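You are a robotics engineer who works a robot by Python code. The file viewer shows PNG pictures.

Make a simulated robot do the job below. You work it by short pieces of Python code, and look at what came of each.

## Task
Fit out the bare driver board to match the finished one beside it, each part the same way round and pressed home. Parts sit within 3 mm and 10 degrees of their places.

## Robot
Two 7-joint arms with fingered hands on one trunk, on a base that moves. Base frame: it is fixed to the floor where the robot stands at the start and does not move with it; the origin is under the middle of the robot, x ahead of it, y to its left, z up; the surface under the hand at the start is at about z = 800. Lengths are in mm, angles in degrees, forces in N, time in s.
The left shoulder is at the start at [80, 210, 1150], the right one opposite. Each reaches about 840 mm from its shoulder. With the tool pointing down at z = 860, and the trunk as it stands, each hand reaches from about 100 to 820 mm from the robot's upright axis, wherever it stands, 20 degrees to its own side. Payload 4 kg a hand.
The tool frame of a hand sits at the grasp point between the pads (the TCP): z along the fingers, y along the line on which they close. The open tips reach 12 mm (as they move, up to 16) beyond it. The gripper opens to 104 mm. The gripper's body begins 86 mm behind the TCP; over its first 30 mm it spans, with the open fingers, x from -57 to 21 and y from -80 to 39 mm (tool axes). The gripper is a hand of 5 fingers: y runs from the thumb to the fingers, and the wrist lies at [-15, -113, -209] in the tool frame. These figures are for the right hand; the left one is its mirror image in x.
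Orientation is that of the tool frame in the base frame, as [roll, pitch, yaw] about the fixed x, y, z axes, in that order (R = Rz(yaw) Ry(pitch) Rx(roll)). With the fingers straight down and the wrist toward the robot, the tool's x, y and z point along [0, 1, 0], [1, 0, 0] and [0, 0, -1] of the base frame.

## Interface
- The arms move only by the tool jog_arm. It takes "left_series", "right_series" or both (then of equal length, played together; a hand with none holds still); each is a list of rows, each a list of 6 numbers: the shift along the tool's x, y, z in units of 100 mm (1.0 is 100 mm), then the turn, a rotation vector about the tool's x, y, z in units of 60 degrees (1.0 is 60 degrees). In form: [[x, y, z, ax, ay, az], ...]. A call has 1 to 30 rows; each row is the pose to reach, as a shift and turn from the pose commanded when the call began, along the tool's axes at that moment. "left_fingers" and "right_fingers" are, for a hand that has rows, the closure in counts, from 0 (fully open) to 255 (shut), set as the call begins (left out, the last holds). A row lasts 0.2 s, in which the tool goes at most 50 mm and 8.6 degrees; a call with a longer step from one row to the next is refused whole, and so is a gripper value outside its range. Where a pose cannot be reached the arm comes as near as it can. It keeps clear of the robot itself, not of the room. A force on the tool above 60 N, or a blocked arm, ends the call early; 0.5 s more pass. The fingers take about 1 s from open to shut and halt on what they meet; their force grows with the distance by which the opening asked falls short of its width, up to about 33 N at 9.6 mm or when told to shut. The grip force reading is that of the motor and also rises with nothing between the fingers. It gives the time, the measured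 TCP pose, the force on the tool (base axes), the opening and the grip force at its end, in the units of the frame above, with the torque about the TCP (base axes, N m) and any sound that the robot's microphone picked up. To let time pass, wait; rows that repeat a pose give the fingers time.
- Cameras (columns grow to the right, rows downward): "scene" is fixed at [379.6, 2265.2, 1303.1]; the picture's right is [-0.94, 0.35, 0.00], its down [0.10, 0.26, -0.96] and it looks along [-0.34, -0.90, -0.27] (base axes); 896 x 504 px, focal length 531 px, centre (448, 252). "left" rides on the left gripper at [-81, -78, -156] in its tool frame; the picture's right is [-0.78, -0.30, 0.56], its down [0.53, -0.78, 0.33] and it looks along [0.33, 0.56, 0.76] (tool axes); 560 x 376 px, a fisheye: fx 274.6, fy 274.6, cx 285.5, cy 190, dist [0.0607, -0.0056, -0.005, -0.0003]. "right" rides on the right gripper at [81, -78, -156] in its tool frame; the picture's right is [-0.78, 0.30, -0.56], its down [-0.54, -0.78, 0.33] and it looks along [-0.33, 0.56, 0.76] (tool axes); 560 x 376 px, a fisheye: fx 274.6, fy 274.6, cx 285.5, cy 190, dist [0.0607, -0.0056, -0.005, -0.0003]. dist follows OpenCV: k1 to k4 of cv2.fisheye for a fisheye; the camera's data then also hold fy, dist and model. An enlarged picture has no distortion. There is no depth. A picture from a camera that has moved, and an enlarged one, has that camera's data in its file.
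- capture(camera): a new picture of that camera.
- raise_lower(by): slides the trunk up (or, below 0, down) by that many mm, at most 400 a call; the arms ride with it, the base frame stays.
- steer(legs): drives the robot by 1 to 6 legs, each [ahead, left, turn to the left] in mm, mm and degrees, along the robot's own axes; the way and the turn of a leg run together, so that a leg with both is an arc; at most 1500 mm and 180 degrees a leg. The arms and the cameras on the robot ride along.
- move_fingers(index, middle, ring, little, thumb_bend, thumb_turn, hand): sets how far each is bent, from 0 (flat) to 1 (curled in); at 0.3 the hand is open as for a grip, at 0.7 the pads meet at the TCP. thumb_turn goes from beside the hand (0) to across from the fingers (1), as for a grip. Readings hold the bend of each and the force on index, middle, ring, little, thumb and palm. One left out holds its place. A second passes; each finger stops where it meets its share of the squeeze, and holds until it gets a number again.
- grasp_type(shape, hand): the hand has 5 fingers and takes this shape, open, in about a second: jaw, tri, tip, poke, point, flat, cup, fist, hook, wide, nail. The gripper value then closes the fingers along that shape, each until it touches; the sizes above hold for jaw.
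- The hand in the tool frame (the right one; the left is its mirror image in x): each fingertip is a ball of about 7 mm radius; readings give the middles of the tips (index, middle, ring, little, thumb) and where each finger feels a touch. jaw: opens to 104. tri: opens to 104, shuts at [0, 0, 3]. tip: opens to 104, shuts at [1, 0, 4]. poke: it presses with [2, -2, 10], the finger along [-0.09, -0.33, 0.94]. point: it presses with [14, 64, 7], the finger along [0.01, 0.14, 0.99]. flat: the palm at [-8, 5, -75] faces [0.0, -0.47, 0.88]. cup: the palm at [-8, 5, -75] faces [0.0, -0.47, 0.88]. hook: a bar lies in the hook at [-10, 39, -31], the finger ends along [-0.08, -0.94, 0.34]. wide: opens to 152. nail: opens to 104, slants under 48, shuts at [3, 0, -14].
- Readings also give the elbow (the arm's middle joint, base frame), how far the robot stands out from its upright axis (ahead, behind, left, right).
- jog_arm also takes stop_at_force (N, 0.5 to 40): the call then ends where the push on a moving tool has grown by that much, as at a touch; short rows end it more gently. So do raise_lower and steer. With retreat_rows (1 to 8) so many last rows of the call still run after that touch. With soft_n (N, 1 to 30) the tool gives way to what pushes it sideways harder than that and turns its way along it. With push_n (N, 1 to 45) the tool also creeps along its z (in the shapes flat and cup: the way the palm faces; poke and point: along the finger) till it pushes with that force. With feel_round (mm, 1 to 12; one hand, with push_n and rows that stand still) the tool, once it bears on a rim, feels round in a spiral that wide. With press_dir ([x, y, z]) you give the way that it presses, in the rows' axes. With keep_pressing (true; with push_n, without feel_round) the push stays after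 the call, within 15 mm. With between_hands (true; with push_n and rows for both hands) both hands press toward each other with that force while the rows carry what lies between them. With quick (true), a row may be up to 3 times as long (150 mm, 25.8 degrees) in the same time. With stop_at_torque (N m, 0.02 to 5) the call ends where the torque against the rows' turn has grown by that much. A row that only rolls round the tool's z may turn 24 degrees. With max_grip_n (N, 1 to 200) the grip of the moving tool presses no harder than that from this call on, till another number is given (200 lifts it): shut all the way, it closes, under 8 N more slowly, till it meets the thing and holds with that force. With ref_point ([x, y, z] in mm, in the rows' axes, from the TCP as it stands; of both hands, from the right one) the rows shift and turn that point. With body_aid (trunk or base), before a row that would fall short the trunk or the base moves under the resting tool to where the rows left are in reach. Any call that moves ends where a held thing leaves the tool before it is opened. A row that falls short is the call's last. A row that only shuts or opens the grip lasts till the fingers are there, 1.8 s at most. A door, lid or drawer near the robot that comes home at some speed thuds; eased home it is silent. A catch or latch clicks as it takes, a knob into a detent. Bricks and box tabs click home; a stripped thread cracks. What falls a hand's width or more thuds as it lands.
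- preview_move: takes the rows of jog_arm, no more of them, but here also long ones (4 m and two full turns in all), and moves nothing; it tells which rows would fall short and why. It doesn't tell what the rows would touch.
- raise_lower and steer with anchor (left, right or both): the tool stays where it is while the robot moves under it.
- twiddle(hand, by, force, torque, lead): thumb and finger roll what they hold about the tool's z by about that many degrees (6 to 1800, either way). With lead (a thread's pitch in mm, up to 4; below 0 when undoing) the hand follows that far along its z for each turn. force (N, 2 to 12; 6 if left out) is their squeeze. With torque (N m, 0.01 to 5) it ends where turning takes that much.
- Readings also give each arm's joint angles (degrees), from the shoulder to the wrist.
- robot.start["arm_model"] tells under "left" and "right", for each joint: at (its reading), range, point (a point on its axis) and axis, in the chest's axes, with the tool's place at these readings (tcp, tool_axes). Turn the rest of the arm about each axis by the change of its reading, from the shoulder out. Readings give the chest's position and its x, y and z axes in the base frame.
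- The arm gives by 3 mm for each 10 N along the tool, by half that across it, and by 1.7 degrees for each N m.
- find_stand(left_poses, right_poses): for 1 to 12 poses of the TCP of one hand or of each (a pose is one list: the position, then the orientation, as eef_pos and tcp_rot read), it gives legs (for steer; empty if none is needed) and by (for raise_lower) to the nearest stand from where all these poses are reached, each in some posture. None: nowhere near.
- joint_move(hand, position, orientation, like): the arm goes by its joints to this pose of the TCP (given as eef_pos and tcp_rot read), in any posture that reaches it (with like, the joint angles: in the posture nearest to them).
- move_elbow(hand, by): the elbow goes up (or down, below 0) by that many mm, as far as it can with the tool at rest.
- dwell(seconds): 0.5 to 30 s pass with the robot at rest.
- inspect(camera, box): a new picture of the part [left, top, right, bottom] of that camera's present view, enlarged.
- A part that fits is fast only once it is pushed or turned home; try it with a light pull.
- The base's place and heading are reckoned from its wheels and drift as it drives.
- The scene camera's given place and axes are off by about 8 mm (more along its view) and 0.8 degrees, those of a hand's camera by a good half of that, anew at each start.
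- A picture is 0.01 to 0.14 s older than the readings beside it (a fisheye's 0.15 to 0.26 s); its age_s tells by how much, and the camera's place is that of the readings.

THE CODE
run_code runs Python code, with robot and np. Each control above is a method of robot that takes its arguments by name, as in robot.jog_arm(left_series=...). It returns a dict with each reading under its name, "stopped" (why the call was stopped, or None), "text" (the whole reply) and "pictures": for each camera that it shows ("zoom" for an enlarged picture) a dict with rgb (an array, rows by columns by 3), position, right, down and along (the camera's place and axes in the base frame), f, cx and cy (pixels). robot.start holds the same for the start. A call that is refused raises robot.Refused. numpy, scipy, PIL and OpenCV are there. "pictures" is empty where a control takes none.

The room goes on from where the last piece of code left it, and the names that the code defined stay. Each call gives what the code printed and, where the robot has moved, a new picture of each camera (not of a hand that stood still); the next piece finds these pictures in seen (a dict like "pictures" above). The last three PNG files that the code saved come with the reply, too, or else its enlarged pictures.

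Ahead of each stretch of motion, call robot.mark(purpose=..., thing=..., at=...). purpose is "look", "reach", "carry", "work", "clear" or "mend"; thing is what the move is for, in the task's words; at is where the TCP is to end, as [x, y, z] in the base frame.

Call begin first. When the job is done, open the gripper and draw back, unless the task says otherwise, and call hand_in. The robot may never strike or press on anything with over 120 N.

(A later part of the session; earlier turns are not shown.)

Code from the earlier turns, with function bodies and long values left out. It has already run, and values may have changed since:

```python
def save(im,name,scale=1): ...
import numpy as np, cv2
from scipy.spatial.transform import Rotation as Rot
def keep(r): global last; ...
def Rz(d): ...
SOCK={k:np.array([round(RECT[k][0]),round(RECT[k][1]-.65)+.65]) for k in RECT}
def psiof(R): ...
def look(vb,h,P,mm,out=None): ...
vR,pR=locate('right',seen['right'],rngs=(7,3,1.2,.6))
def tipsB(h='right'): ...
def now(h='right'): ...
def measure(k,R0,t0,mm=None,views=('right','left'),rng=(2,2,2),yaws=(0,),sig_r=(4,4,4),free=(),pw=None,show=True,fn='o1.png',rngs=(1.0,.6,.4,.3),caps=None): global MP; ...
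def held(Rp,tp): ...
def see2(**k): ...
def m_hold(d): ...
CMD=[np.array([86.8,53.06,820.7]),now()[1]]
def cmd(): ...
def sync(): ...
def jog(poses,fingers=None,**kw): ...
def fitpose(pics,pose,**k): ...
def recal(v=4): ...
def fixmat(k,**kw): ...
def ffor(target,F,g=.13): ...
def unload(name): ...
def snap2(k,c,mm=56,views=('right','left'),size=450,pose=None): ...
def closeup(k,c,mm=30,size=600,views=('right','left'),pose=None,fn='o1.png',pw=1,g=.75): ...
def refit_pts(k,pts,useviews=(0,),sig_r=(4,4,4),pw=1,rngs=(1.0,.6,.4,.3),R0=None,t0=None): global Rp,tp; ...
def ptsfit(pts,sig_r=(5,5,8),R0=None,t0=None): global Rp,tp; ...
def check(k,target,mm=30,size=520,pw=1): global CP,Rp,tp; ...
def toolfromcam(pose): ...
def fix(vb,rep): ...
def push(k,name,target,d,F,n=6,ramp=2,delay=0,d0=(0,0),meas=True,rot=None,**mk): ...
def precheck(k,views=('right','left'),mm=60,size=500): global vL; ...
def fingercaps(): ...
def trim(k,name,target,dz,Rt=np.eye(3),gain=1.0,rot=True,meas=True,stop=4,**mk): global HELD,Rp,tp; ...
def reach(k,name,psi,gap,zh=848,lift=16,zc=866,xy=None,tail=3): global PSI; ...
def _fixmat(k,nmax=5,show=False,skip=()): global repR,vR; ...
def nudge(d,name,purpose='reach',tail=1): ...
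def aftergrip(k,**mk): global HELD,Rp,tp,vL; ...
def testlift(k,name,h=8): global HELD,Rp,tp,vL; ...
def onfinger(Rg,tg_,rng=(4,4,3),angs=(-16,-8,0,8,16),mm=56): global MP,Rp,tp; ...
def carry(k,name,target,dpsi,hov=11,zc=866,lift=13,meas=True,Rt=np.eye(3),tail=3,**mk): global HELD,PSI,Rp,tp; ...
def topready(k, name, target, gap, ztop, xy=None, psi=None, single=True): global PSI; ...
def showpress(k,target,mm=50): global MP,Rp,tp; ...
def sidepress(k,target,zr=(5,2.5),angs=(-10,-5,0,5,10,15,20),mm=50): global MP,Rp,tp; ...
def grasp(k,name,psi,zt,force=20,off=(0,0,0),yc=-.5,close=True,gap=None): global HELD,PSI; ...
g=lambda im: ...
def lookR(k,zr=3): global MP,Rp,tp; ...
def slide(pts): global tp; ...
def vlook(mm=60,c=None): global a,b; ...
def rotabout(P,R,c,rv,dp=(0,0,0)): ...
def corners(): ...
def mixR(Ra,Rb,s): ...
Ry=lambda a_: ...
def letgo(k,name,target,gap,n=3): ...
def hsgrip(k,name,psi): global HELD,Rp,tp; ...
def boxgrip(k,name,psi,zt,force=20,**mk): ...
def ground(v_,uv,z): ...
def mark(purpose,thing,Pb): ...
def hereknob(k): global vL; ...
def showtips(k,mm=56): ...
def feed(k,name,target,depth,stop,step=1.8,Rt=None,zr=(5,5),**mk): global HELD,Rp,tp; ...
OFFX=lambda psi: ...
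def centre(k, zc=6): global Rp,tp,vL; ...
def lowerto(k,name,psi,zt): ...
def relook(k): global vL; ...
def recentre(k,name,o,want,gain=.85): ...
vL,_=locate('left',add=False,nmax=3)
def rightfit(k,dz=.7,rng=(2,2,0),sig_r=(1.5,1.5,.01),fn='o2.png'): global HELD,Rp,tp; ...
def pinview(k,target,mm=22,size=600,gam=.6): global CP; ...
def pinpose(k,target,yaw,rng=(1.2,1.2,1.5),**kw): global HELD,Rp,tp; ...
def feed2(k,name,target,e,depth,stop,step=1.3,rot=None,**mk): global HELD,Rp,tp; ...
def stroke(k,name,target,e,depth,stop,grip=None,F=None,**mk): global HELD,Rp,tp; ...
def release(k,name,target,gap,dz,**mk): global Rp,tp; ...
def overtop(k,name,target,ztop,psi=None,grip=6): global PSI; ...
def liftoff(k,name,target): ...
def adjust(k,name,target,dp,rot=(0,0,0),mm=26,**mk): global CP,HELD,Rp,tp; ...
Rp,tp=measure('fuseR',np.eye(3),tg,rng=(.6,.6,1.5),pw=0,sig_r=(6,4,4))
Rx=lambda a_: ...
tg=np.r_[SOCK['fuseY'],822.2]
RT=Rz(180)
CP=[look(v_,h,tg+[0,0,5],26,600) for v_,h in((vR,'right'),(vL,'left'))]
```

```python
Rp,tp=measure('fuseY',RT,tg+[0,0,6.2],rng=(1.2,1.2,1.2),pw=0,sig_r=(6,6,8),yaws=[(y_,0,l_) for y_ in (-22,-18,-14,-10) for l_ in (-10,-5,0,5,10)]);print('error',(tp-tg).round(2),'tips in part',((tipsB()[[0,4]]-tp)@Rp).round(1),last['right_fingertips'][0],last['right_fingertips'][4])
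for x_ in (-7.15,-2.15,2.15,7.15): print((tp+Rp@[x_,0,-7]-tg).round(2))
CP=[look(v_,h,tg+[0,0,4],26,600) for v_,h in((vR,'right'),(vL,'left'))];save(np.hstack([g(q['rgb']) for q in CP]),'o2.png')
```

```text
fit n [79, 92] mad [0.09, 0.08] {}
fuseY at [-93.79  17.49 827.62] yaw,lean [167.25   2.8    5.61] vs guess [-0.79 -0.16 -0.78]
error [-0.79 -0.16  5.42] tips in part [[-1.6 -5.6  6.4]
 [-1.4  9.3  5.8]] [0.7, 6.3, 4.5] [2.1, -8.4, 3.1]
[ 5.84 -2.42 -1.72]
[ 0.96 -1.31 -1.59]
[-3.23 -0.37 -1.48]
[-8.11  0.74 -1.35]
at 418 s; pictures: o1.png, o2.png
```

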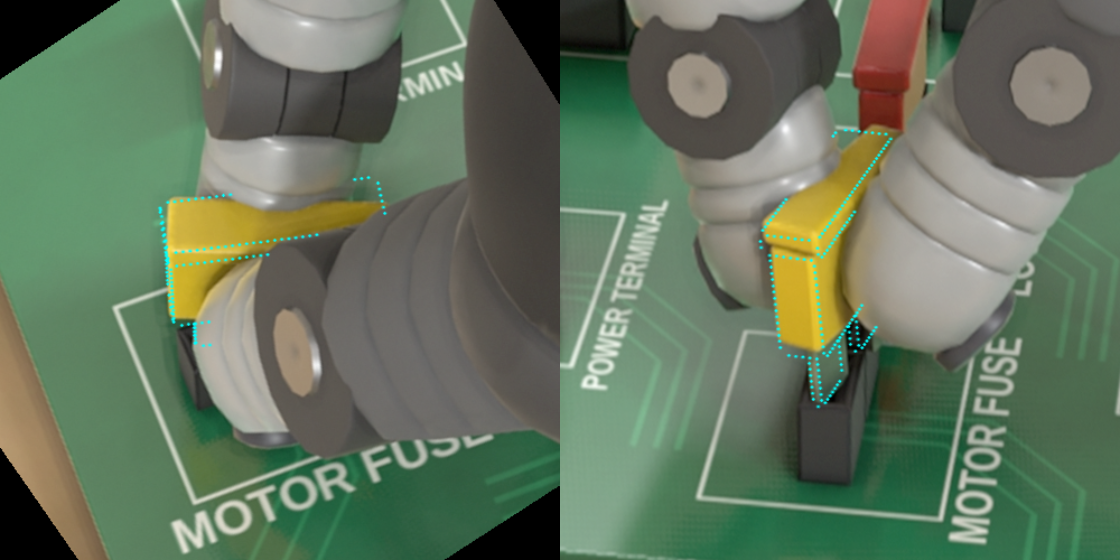

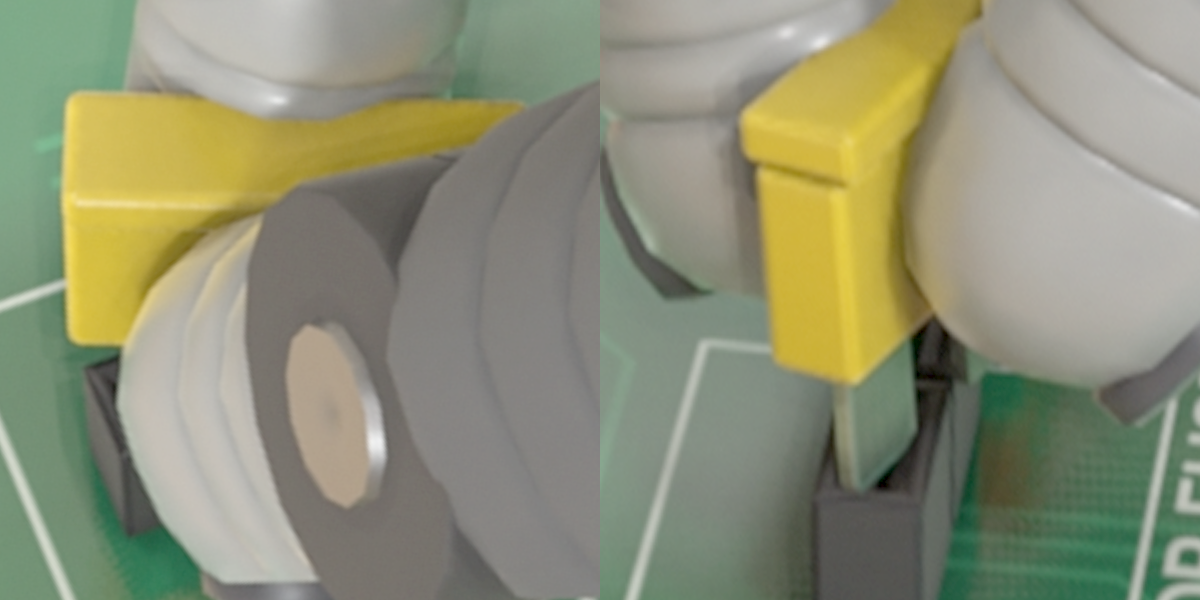

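```python
MEND=True;P,R=now();Q=P+[0,0,4.5];mark('carry','yellow fuse',Q);jog([((P+CMD[0])/2+[0,0,1],CMD[1]),(P+[0,0,2.5],CMD[1])]+[(Q,CMD[1])]*4,255,max_grip_n=5)
see2(left=True);sync();Rp,tp=measure('fuseY',RT,tg+[-.5,0,10.5],rng=(1.6,1.6,2),pw=1,sig_r=(6,6,8),yaws=[(y_,0,l_) for y_ in (-22,-16,-10,-5,0) for l_ in (-5,0,5,10)]);print('error',(tp-tg).round(2),'tips in part',((tipsB()[[0,4]]-tp)@Rp).round(1),last['right_fingertips'][0],last['right_fingertips'][4])
CP=[look(v_,h,tg+[0,0,6],28,600) for v_,h in((vR,'right'),(vL,'left'))];save(np.hstack([g(q['rgb']) for q in CP]),'o2.png')
```

```text
t 418.8 uvz [-91.3  14.9 840.1] psi -9.9 lean [-18.   6.] F [ 0.9  0.6 -0.2] w 0.0 grip 5.6 elbow [ 162. -306.  893.]
  fit n [92, 109] mad [0.09, 0.09] {}
fuseY at [-92.91  15.98 830.96] yaw,lean [177.79  -1.62  -1.93] vs guess [ 0.59 -1.67 -1.74]
error [ 0.09 -1.67  8.76] tips in part [[-1.3 -7.1  5.7]
 [ 0.   6.8  6.7]] [0.7, 6.3, 4.5] [0.6, -7.6, 3.1]
at 419 s; pictures: scene, right, o1.png, o2.png
```

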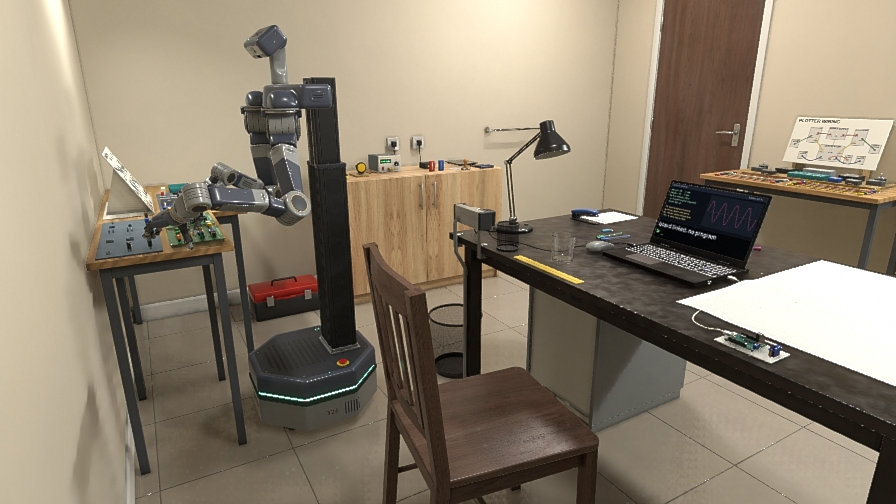

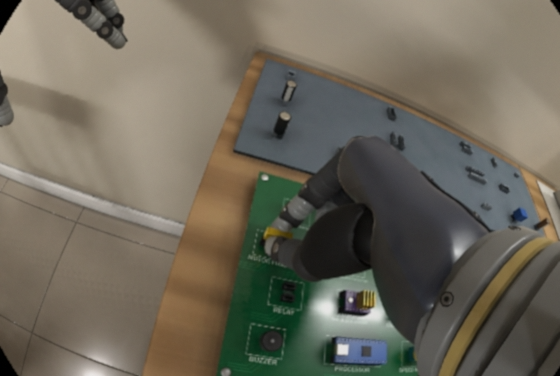

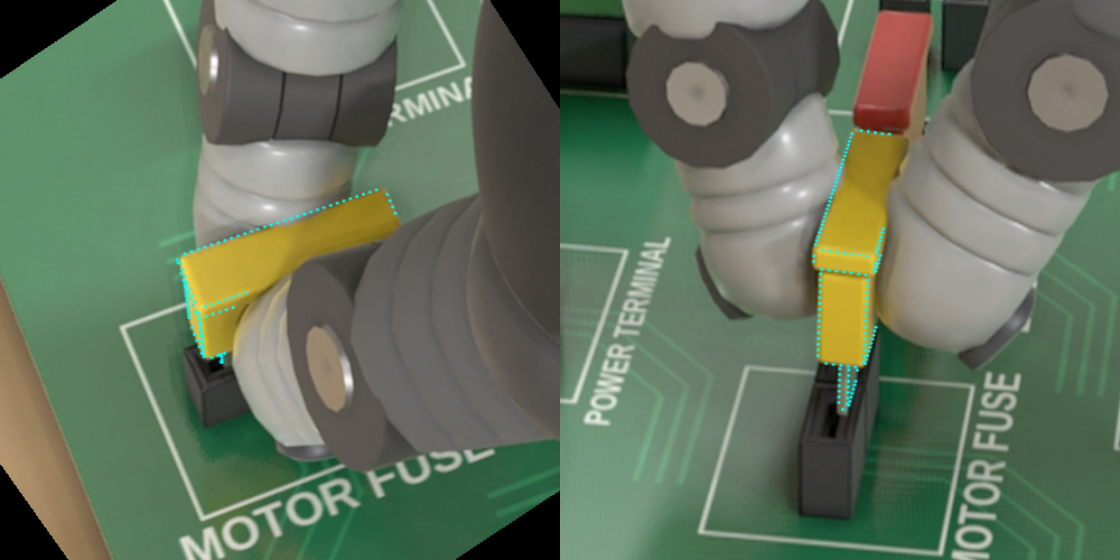

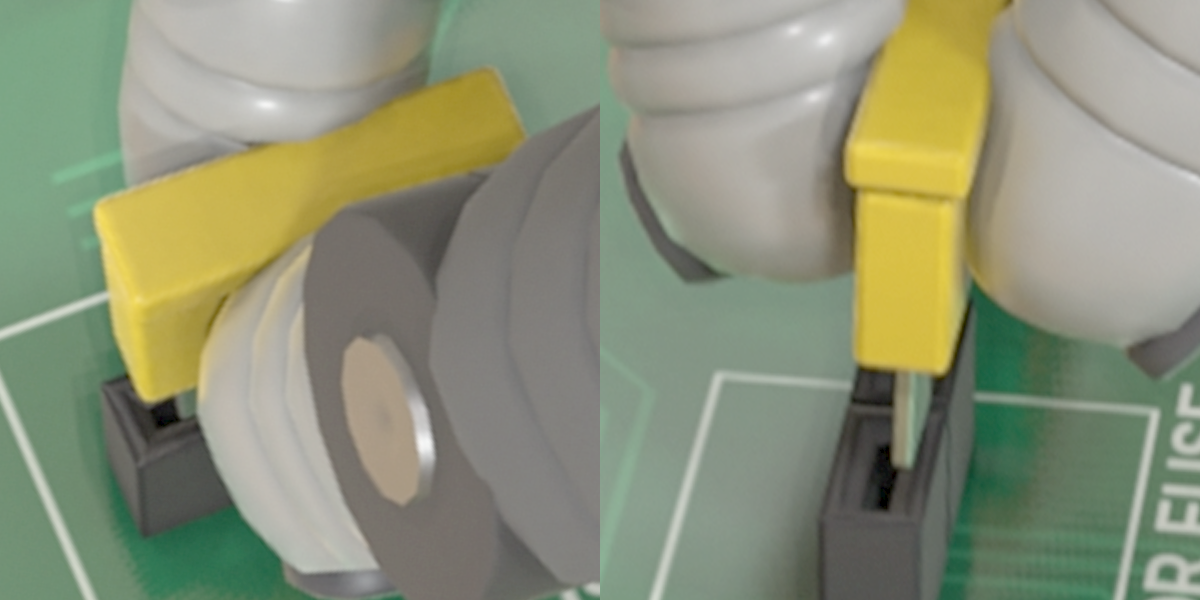

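```python
adjust('fuseY','yellow fuse',tg,(-.2,1.35,-.4),(-1.5,1,2.2),pw=1,sig_r=(6,5,6))
```

```text
t 419.8 uvz [-90.1  17.5 841. ] psi -7.6 lean [-19.5   3.9] F [ 0.8 -0.2 -0.2] w 0.0 grip 4.9 elbow [ 162. -305.  893.]
  fit n [93, 114] mad [0.07, 0.09] {}
fuseY at [-92.99  17.41 830.88] yaw,lean [-179.98   -0.59   -0.73] vs guess [ 0.03  0.09 -0.06]
error [ 0.01 -0.24  8.68] tips [ 0.08 -0.15  1.69]
at 420 s; pictures: scene, o1.png, o2.png
```

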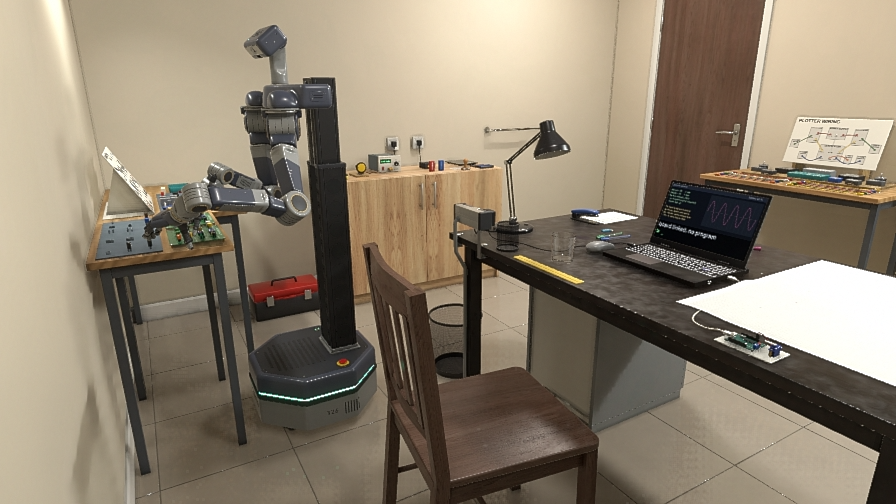

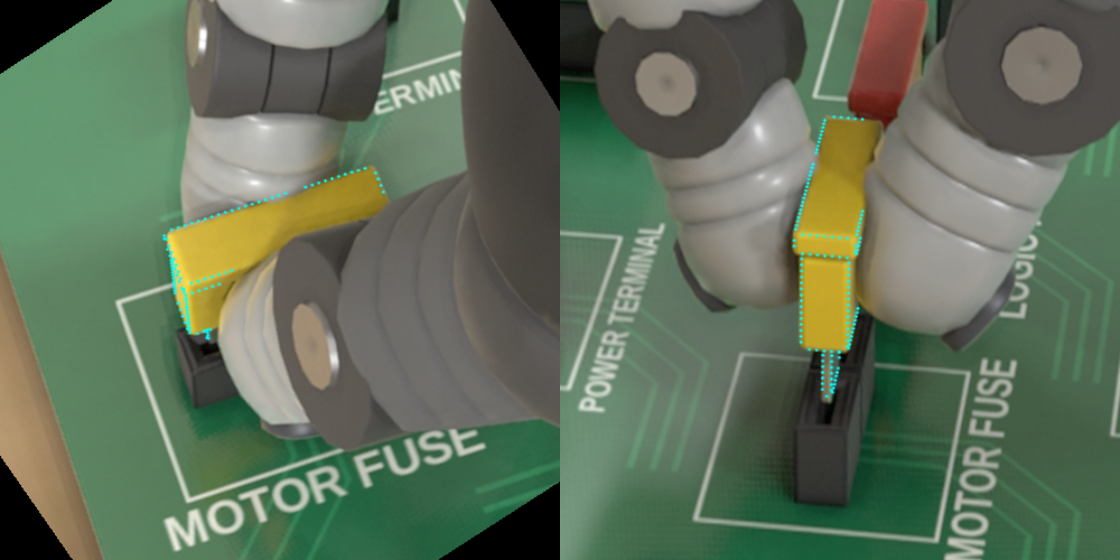

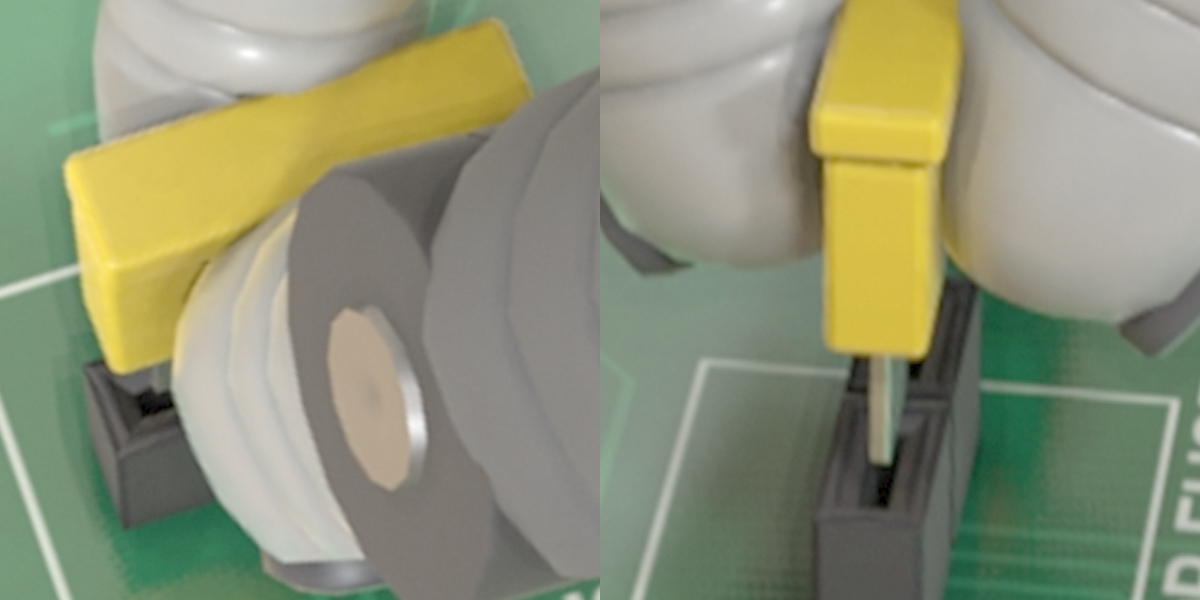

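```python
feed2('fuseY','yellow fuse',tg,(0,.1),4.0,2.5,step=1.0,pw=0,sig_r=(6,4,6),yaws=(0,-5,-10))
CP=[look(v_,h,tg+[0,0,4],26,600) for v_,h in((vR,'right'),(vL,'left'))];save(np.hstack([g(q['rgb']) for q in CP]),'o2.png')
```

```text
t 421.4 uvz [-90.3  17.4 837.9] psi -7.5 lean [-19.7   3.8] F [-0.1 -0.2  1.5] w 0.0 grip 4.6 elbow [ 166. -306.  892.]
[-0.85, -0.28, 1.72] [[0.9, 1.2, 2.7], None, None, None, [0.9, -2.7, 4.5]]
  fit n [88, 85] mad [0.07, 0.07] {}
fuseY at [-92.81  17.93 829.02] yaw,lean [179.42  -0.59   1.75] vs guess [ 0.19  0.28 -0.61]
error [0.19 0.28 6.82] tips in part [[-1.3 -7.1  5.8]
 [-0.2  6.8  6.3]]
at 421 s; pictures: scene, o1.png, o2.png
```

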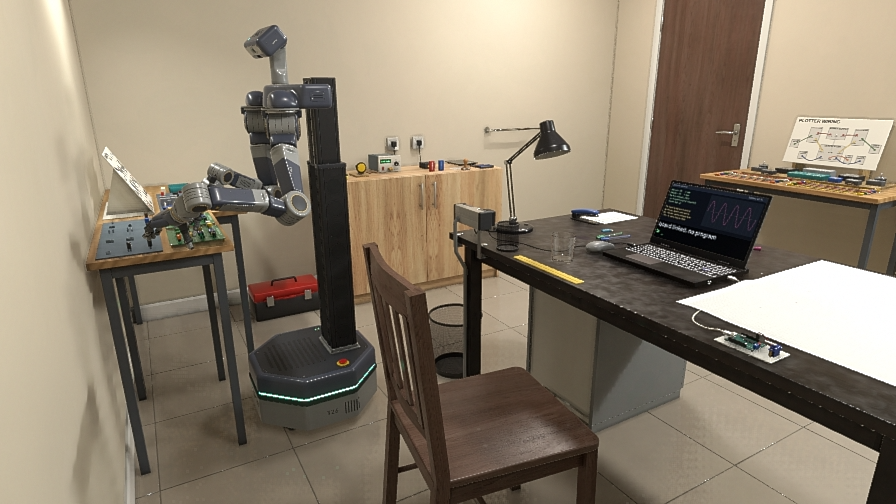

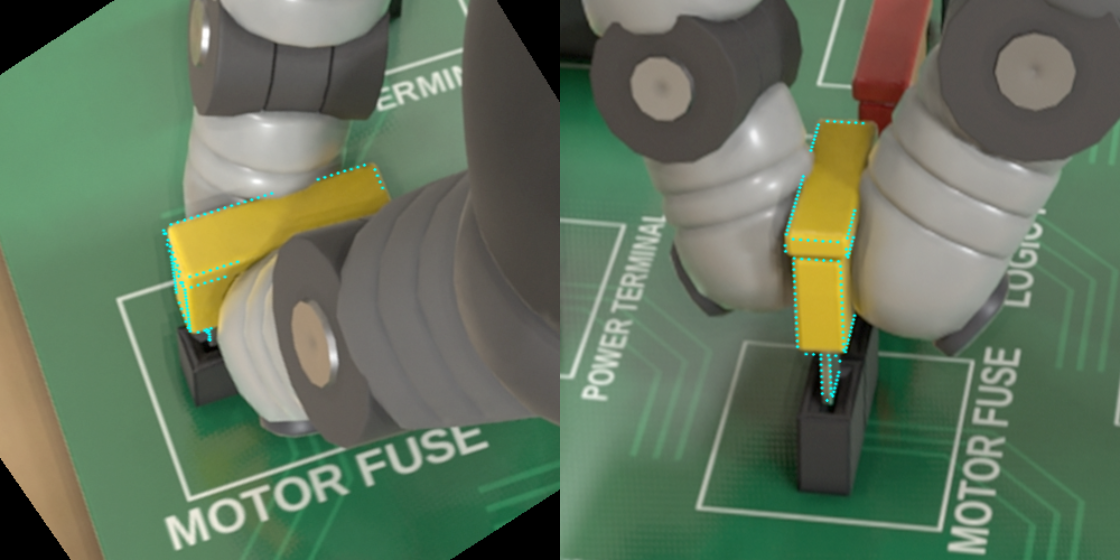

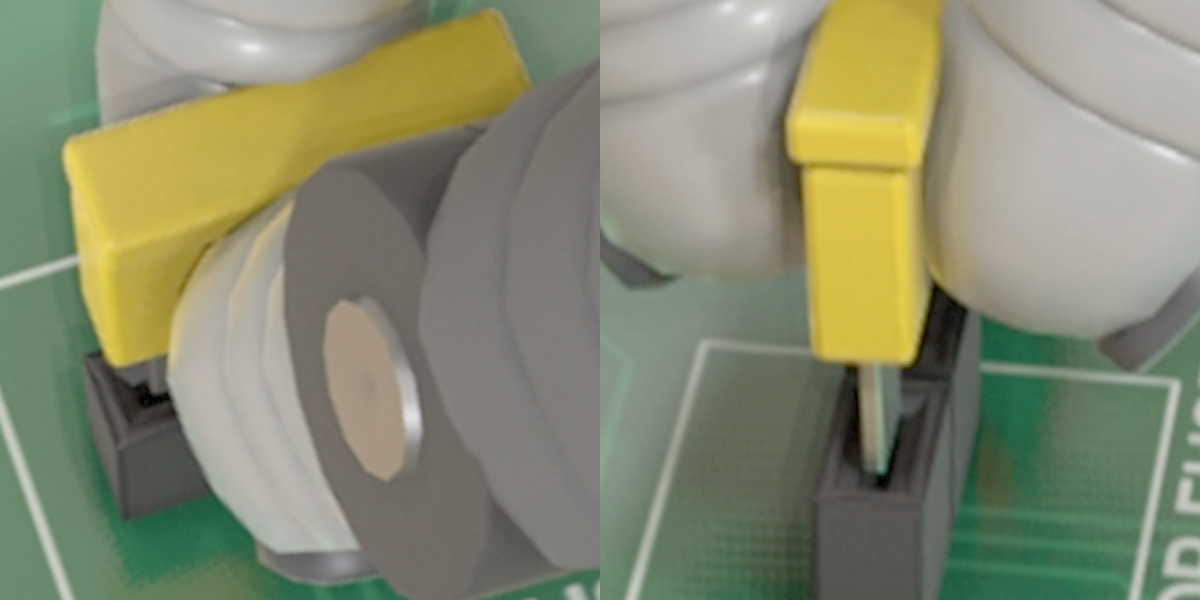

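```python
def spin(k,name,target,deg,down,grip=None,n=4,**mk):
    global Rp,tp
    c=tipsB()[[0,4]].mean(0);P,R=cmd();c=c+(P-now()[0]);ps=[rotabout(P,R,c,(0,deg*s,0),np.array([0,0,-down*s])) for s in np.arange(1,n+1)/n];ps+=[ps[-1]]*2
    mark('work',name,ps[-1][0]);jog(ps,stop_at_force=5) if grip is None else jog(ps,255,max_grip_n=grip,stop_at_force=5);print(last.get('right_mean force'))
    see2(left=True);Rp,tp=measure(k,Rp,tp,rng=(1.5,1,1.5),yaws=[(y_,p_,0) for y_ in (0,-8,8) for p_ in (0,-5,-10)],**mk);print('error',(tp-target).round(2),'tips in part',((tipsB()[[0,4]]-tp)@Rp).round(1))
    for x_ in (-7.15,7.15): print((tp+Rp@[x_,0,-7]-target).round(2))
    save(np.hstack([g(look(v_,h,target+[0,0,4],26,600)['rgb']) for v_,h in((vR,'right'),(vL,'left'))]),'o2.png')
spin('fuseY','yellow fuse',tg,-10,.8,grip=3.5,pw=0,sig_r=(6,6,6))
```

```text
t 423.1 uvz [-90.1  19.  838.4] psi -7.2 lean [-9.6  3.8] F [-1.2  0.4  1.2] w 0.7 grip 3.2 elbow [ 135. -299.  899.]
[0.24, 1.21, 2.23]
  fit n [100, 99] mad [0.08, 0.08] {}
fuseY at [-92.9   17.49 828.16] yaw,lean [-1.799e+02 -1.500e-01 -1.270e+00] vs guess [-0.09 -0.44 -0.86]
error [ 0.1  -0.16  5.96] tips in part [[-1.5 -7.8  5.3]
 [-0.1  7.1  6.3]]
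[ 7.27  0.01 -1.01]
[-7.03 -0.01 -1.05]
at 423 s; pictures: scene, right, o1.png, o2.png
```

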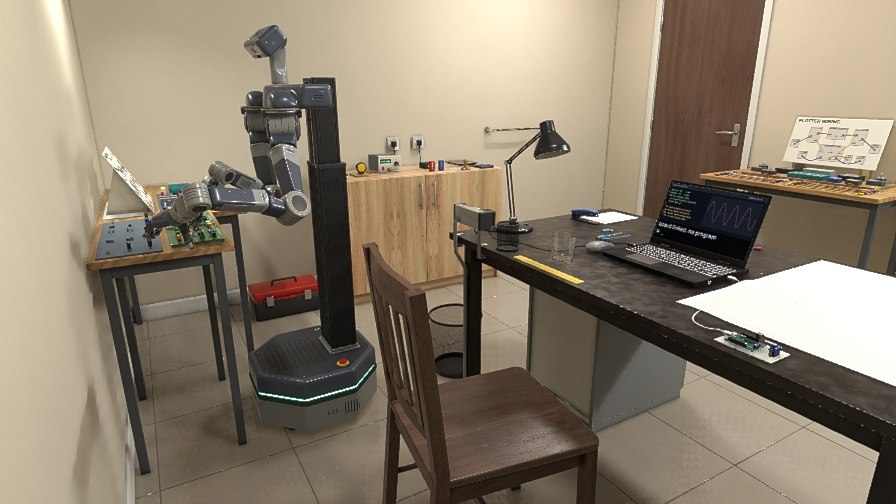

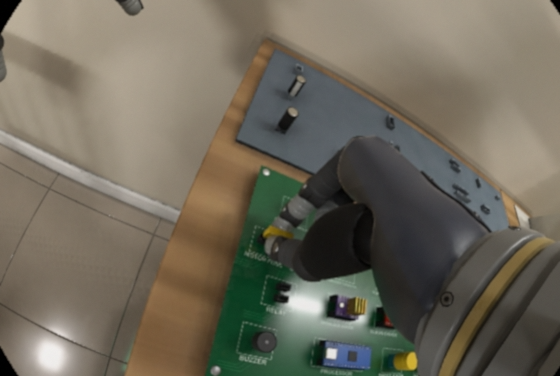

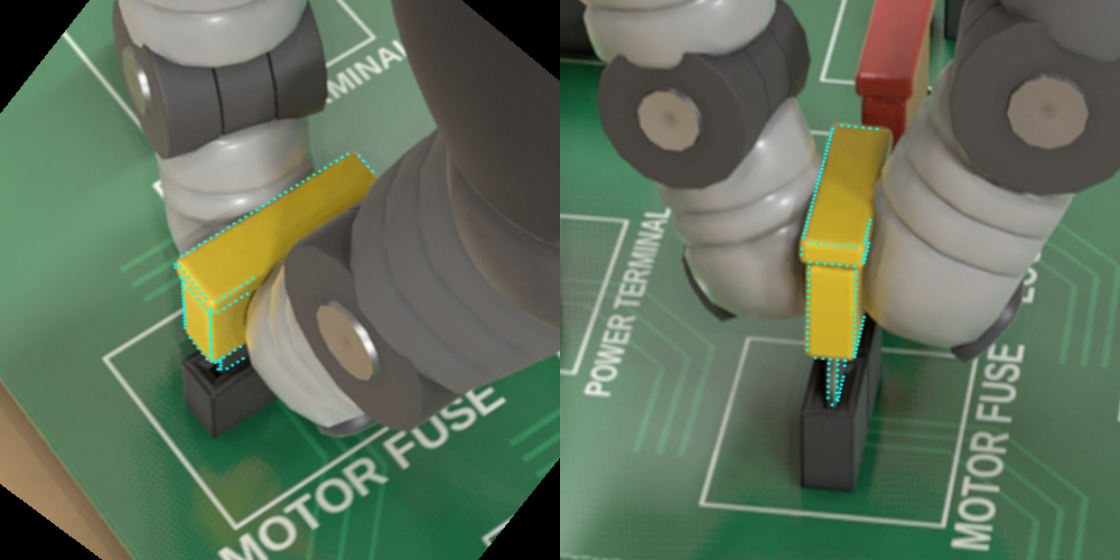

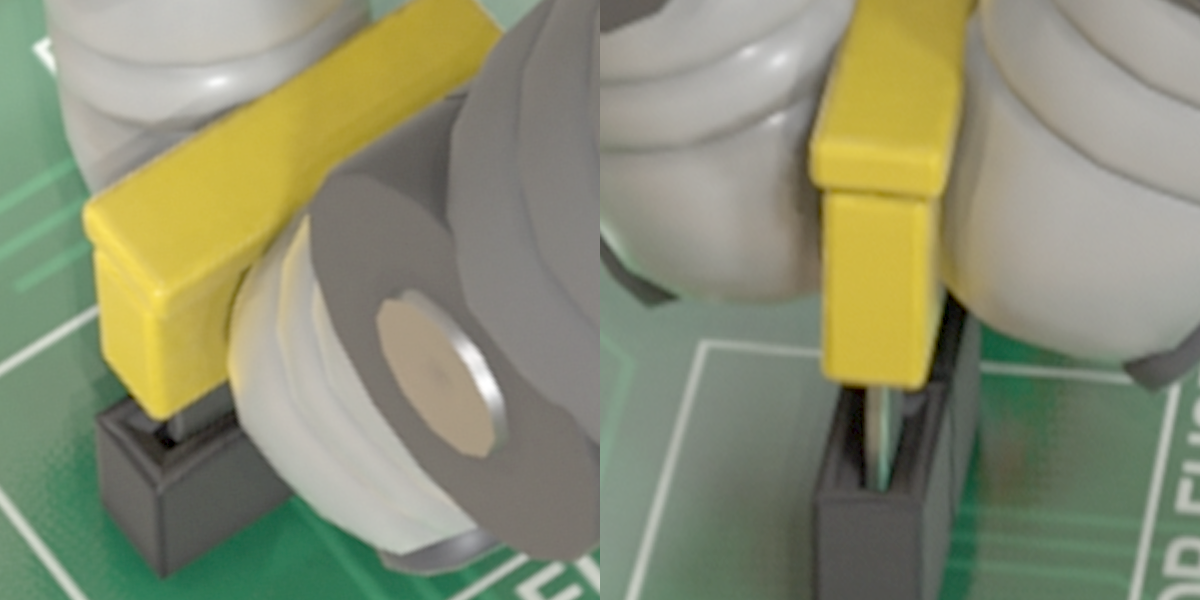

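```python
import inspect as _i
print(now()[0], last['right_force'], last.get('right_opening'), tg, tp, Rot.from_matrix(Rp).as_euler('xyz',degrees=True))
MEND=False
spin('fuseY','yellow fuse',tg,-9.5,.6,pw=0,sig_r=(6,6,6))
print(now()[1].round(3))
```

```text
[-90.77331555  17.47559114 837.59366819] [0.2, 1.3, 1.2] None [-93.    17.65 822.2 ] [-92.90042364  17.49271257 828.16456928] [-1.26580720e+00  1.54254686e-01 -1.79901774e+02]
t 424.5 uvz [-91.9  17.3 837.4] psi -6.7 lean [0.1 3.9] F [-0.9  0.3  2.2] w 1.5 grip 3.5 elbow [ 114. -288.  907.]
[0.0, 0.33, 1.85]
  fit n [98, 95] mad [0.07, 0.08] {}
fuseY at [-92.89  17.67 828.03] yaw,lean [179.79  -2.07   0.8 ] vs guess [ 0.01  0.18 -0.13]
error [0.11 0.02 5.83] tips in part [[-0.3 -7.6  5.5]
 [ 0.3  7.2  5.2]]
[ 7.5 -0.1 -0.9]
[-6.79 -0.05 -1.42]
[[-0.993  0.117  0.003]
 [ 0.117  0.991  0.068]
 [ 0.006  0.068 -0.998]]
at 425 s; pictures: scene, right, o1.png, o2.png
```

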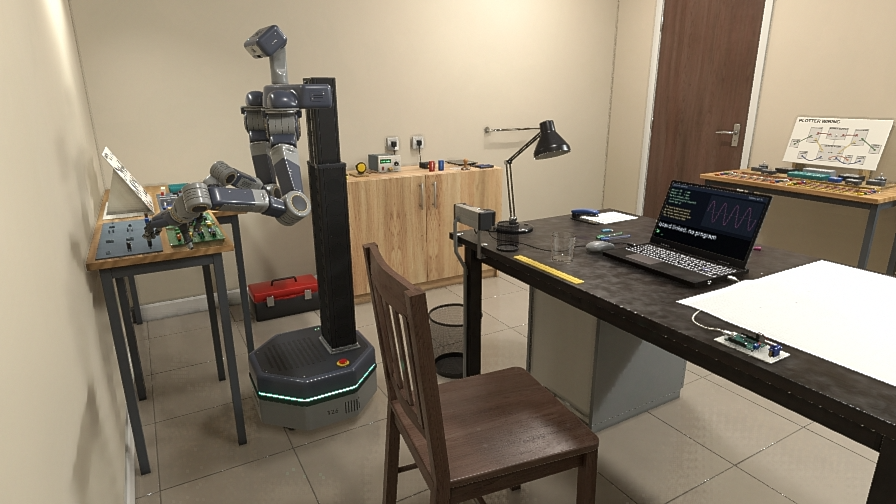

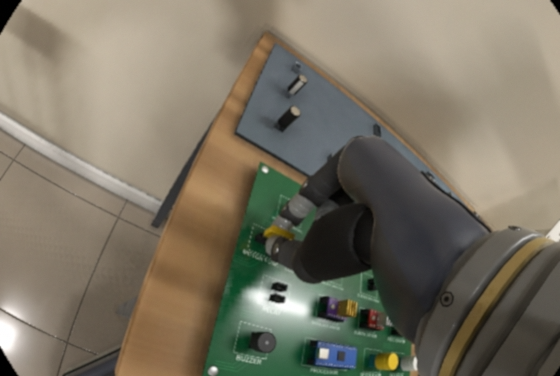

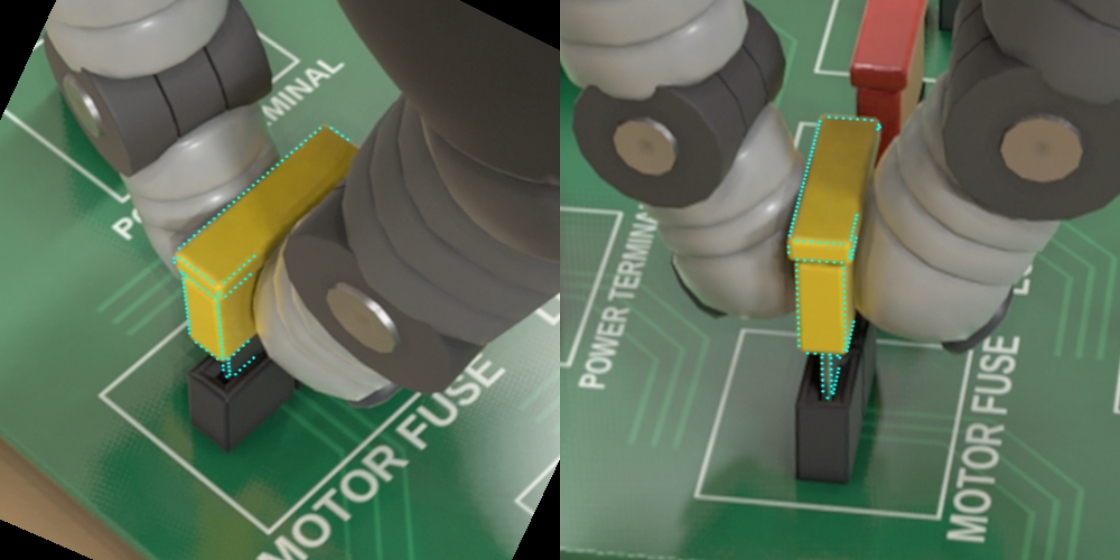

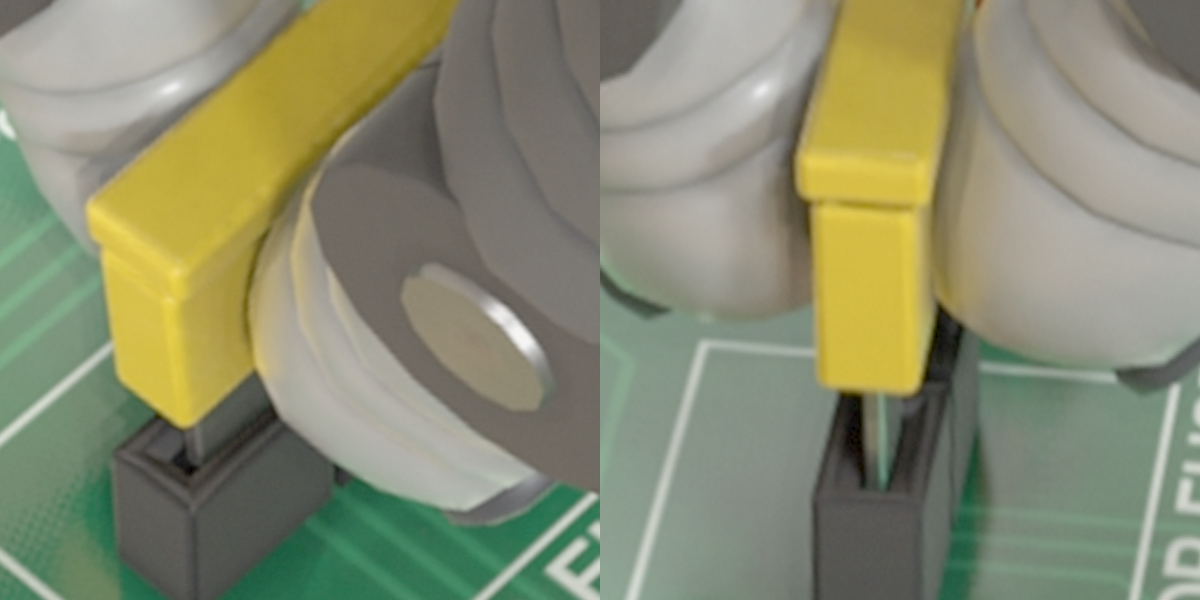

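```python
stroke('fuseY','yellow fuse',tg,np.array([0.,0.]),8,15,grip=22,pw=0,sig_r=(6,6,6))
save(np.hstack([g(look(v_,h,tg+[0,0,4],30,600)['rgb']) for v_,h in((vR,'right'),(vL,'left'))]),'o2.png')
```

```text
t 426.9 uvz [-93.5  17.7 832.4] psi -6.7 lean [-0.1  4.1] F [ 0.1 -0.  10. ] w 0.2 grip 21.6 elbow [ 118. -288.  906.]
[-0.06, 0.33, 10.21] [[0.6, 2.8, 4.3], None, None, None, [0.1, -1.2, 3.3]]
  fit n [92, 96] mad [0.08, 0.07] {}
fuseY at [-93.41  18.32 825.82] yaw,lean [-179.26   -2.86    4.12] vs guess [-0.41  0.67 -0.16]
error [-0.41  0.67  3.62] tips in part [[ 0.2 -6.   5.1]
 [-0.4  7.2  5.2]]
at 427 s; pictures: scene, right, o1.png, o2.png
```

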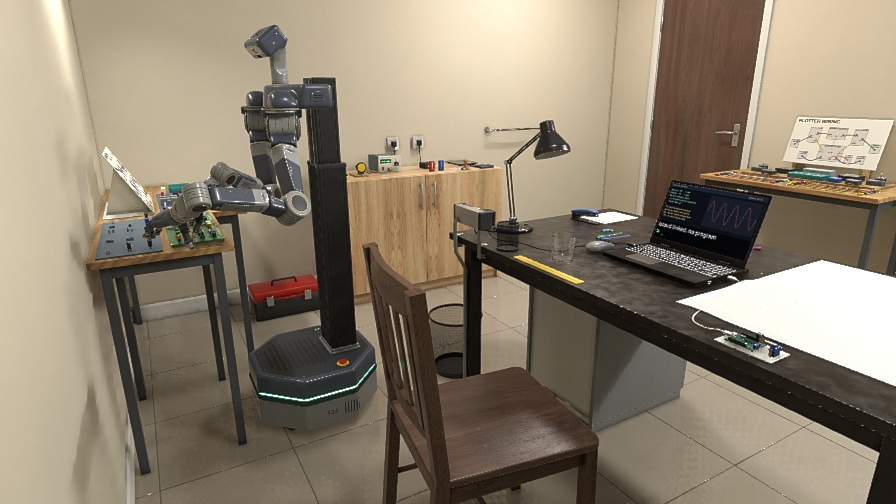

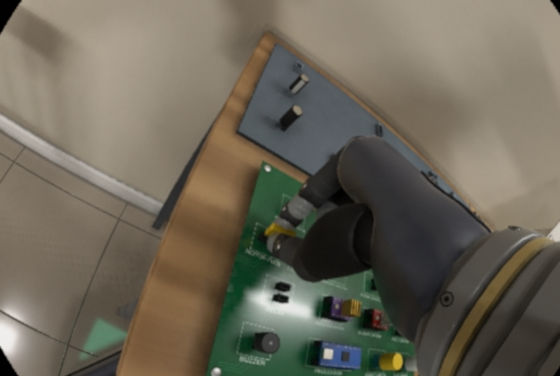

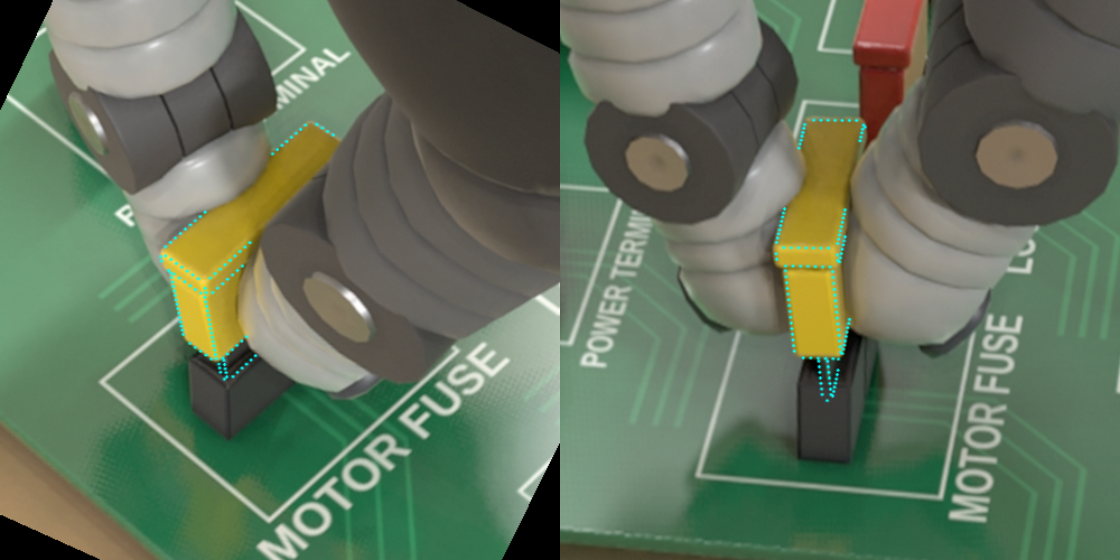

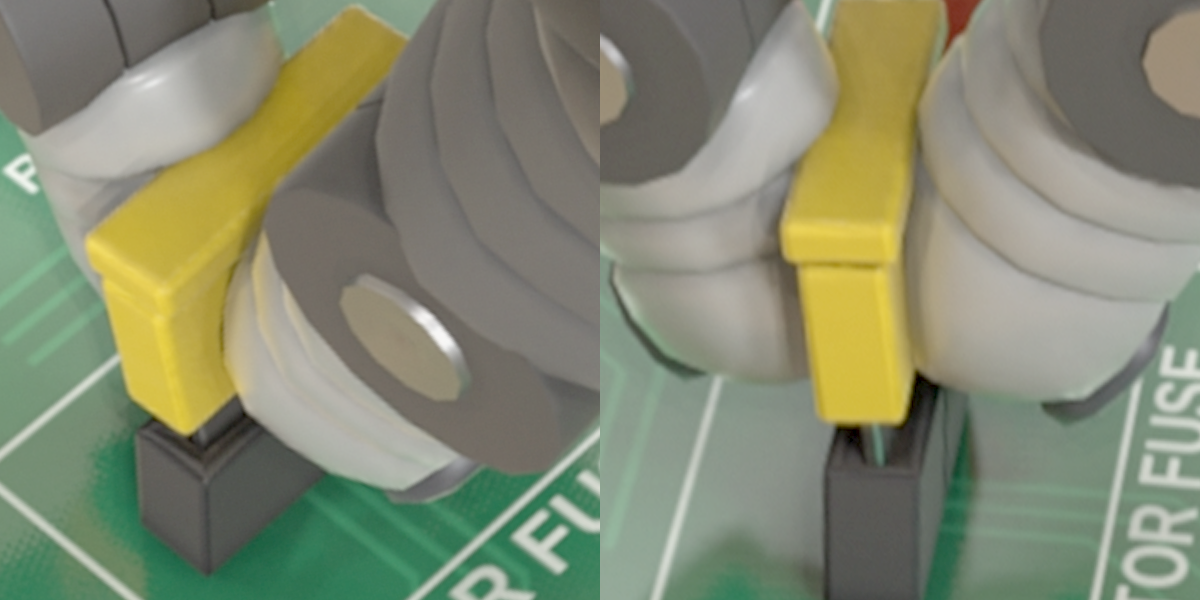

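```python
stroke('fuseY','yellow fuse',tg,np.array([0.9,-1.0]),6.5,9,F=5,pw=0,sig_r=(6,6,6))
save(np.hstack([g(look(v_,h,tg+[0,0,4],30,600)['rgb']) for v_,h in((vR,'right'),(vL,'left'))]),'o2.png')
```

```text
t 428.9 uvz [-91.  17. 830.] psi -6.8 lean [-0.3  4.6] F [-1.8  3.6 14. ] w 0.2 grip 21.6 elbow [ 121. -292.  903.]
   !! ['heard: snap']
[2.05, 1.19, 13.06] [[1.2, 3.0, 3.9], None, None, None, [-0.4, -1.2, 2.1]]
  fit n [88, 90] mad [0.07, 0.09] {}
fuseY at [-92.57  17.99 821.93] yaw,lean [179.71  -1.49   1.94] vs guess [ 0.43  0.34 -0.89]
error [ 0.43  0.34 -0.27] tips in part [[-0.2 -6.4  4.9]
 [-0.7  6.5  5. ]]
at 429 s; pictures: scene, right, o1.png, o2.png
```

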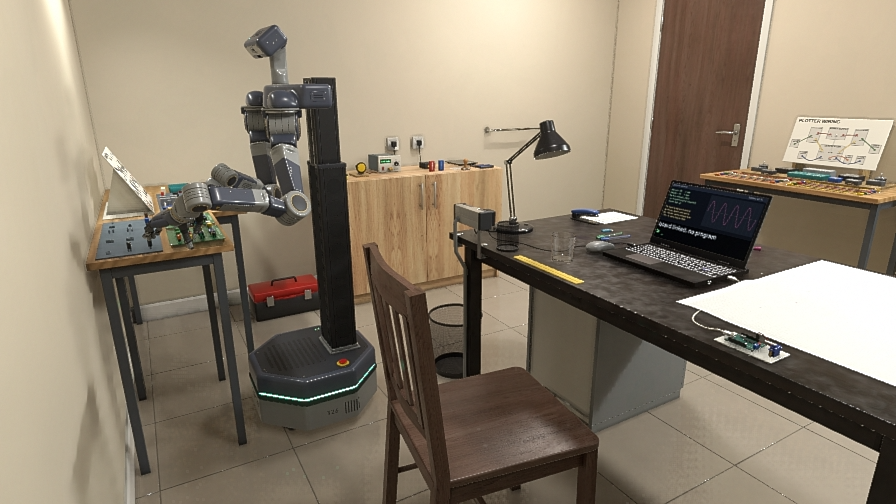

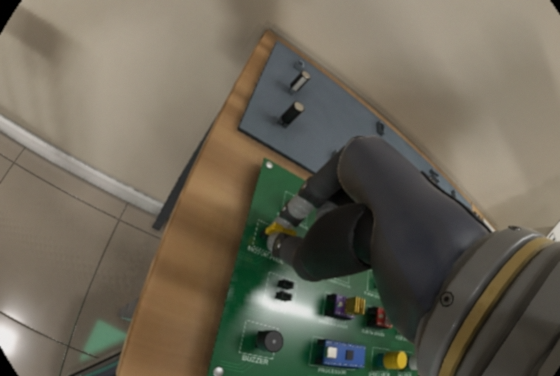

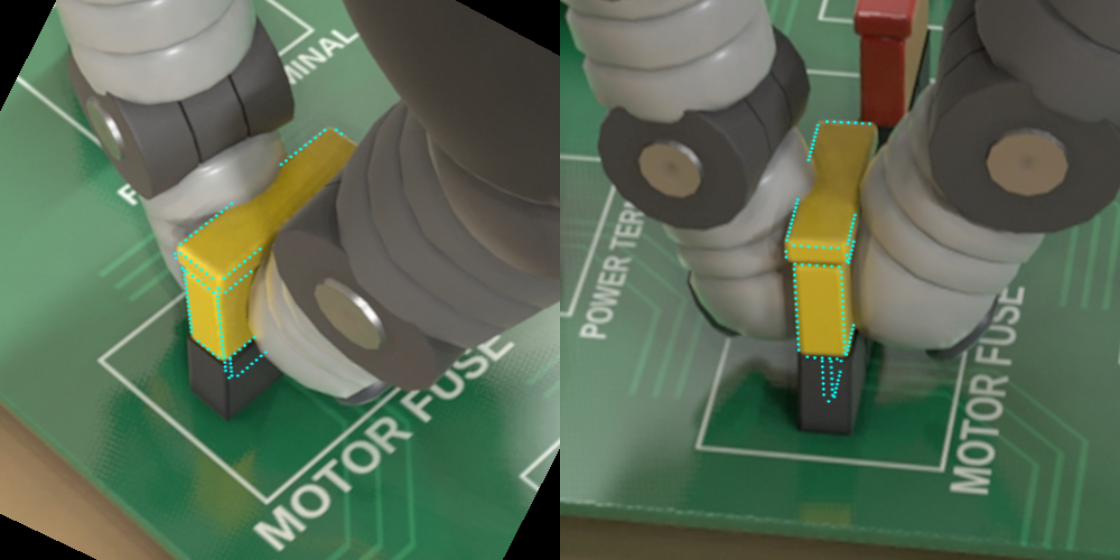

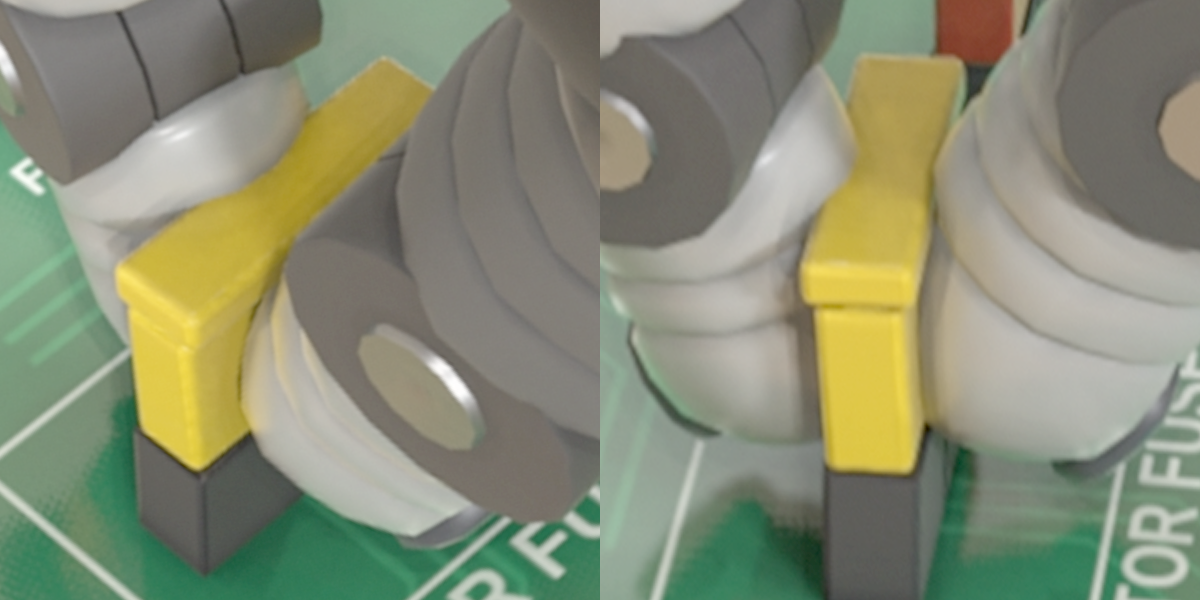

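```python
letgo('fuseY','yellow fuse',tg,16)
PSI=psiof(now()[1]);print(PSI)
print(reach('relay','relay',0,25,zh=848,lift=16))
```

```text
t 430.0 uvz [-90.   16.8 826.5] psi -6.9 lean [0.1 3.9] F [0.8 1.6 4.1] w 19.7 grip 0.2 elbow [ 120. -292.  904.]
-6.874563193626882
t 433.5 uvz [298.6 143.2 842.8] psi -0.2 lean [-0.  -0.5] F [ 1.1  0.4 -0.6] w 23.8 grip 0.0 elbow [ 153. -191.  920.]
mat fix [ 0.07  0.29  0.16  0.   -0.    0.  ] [('relay', 0.0)]
hand - asked [ 3.22 -1.54 -5.17]
True
at 434 s; pictures: scene, right, o1.png
```

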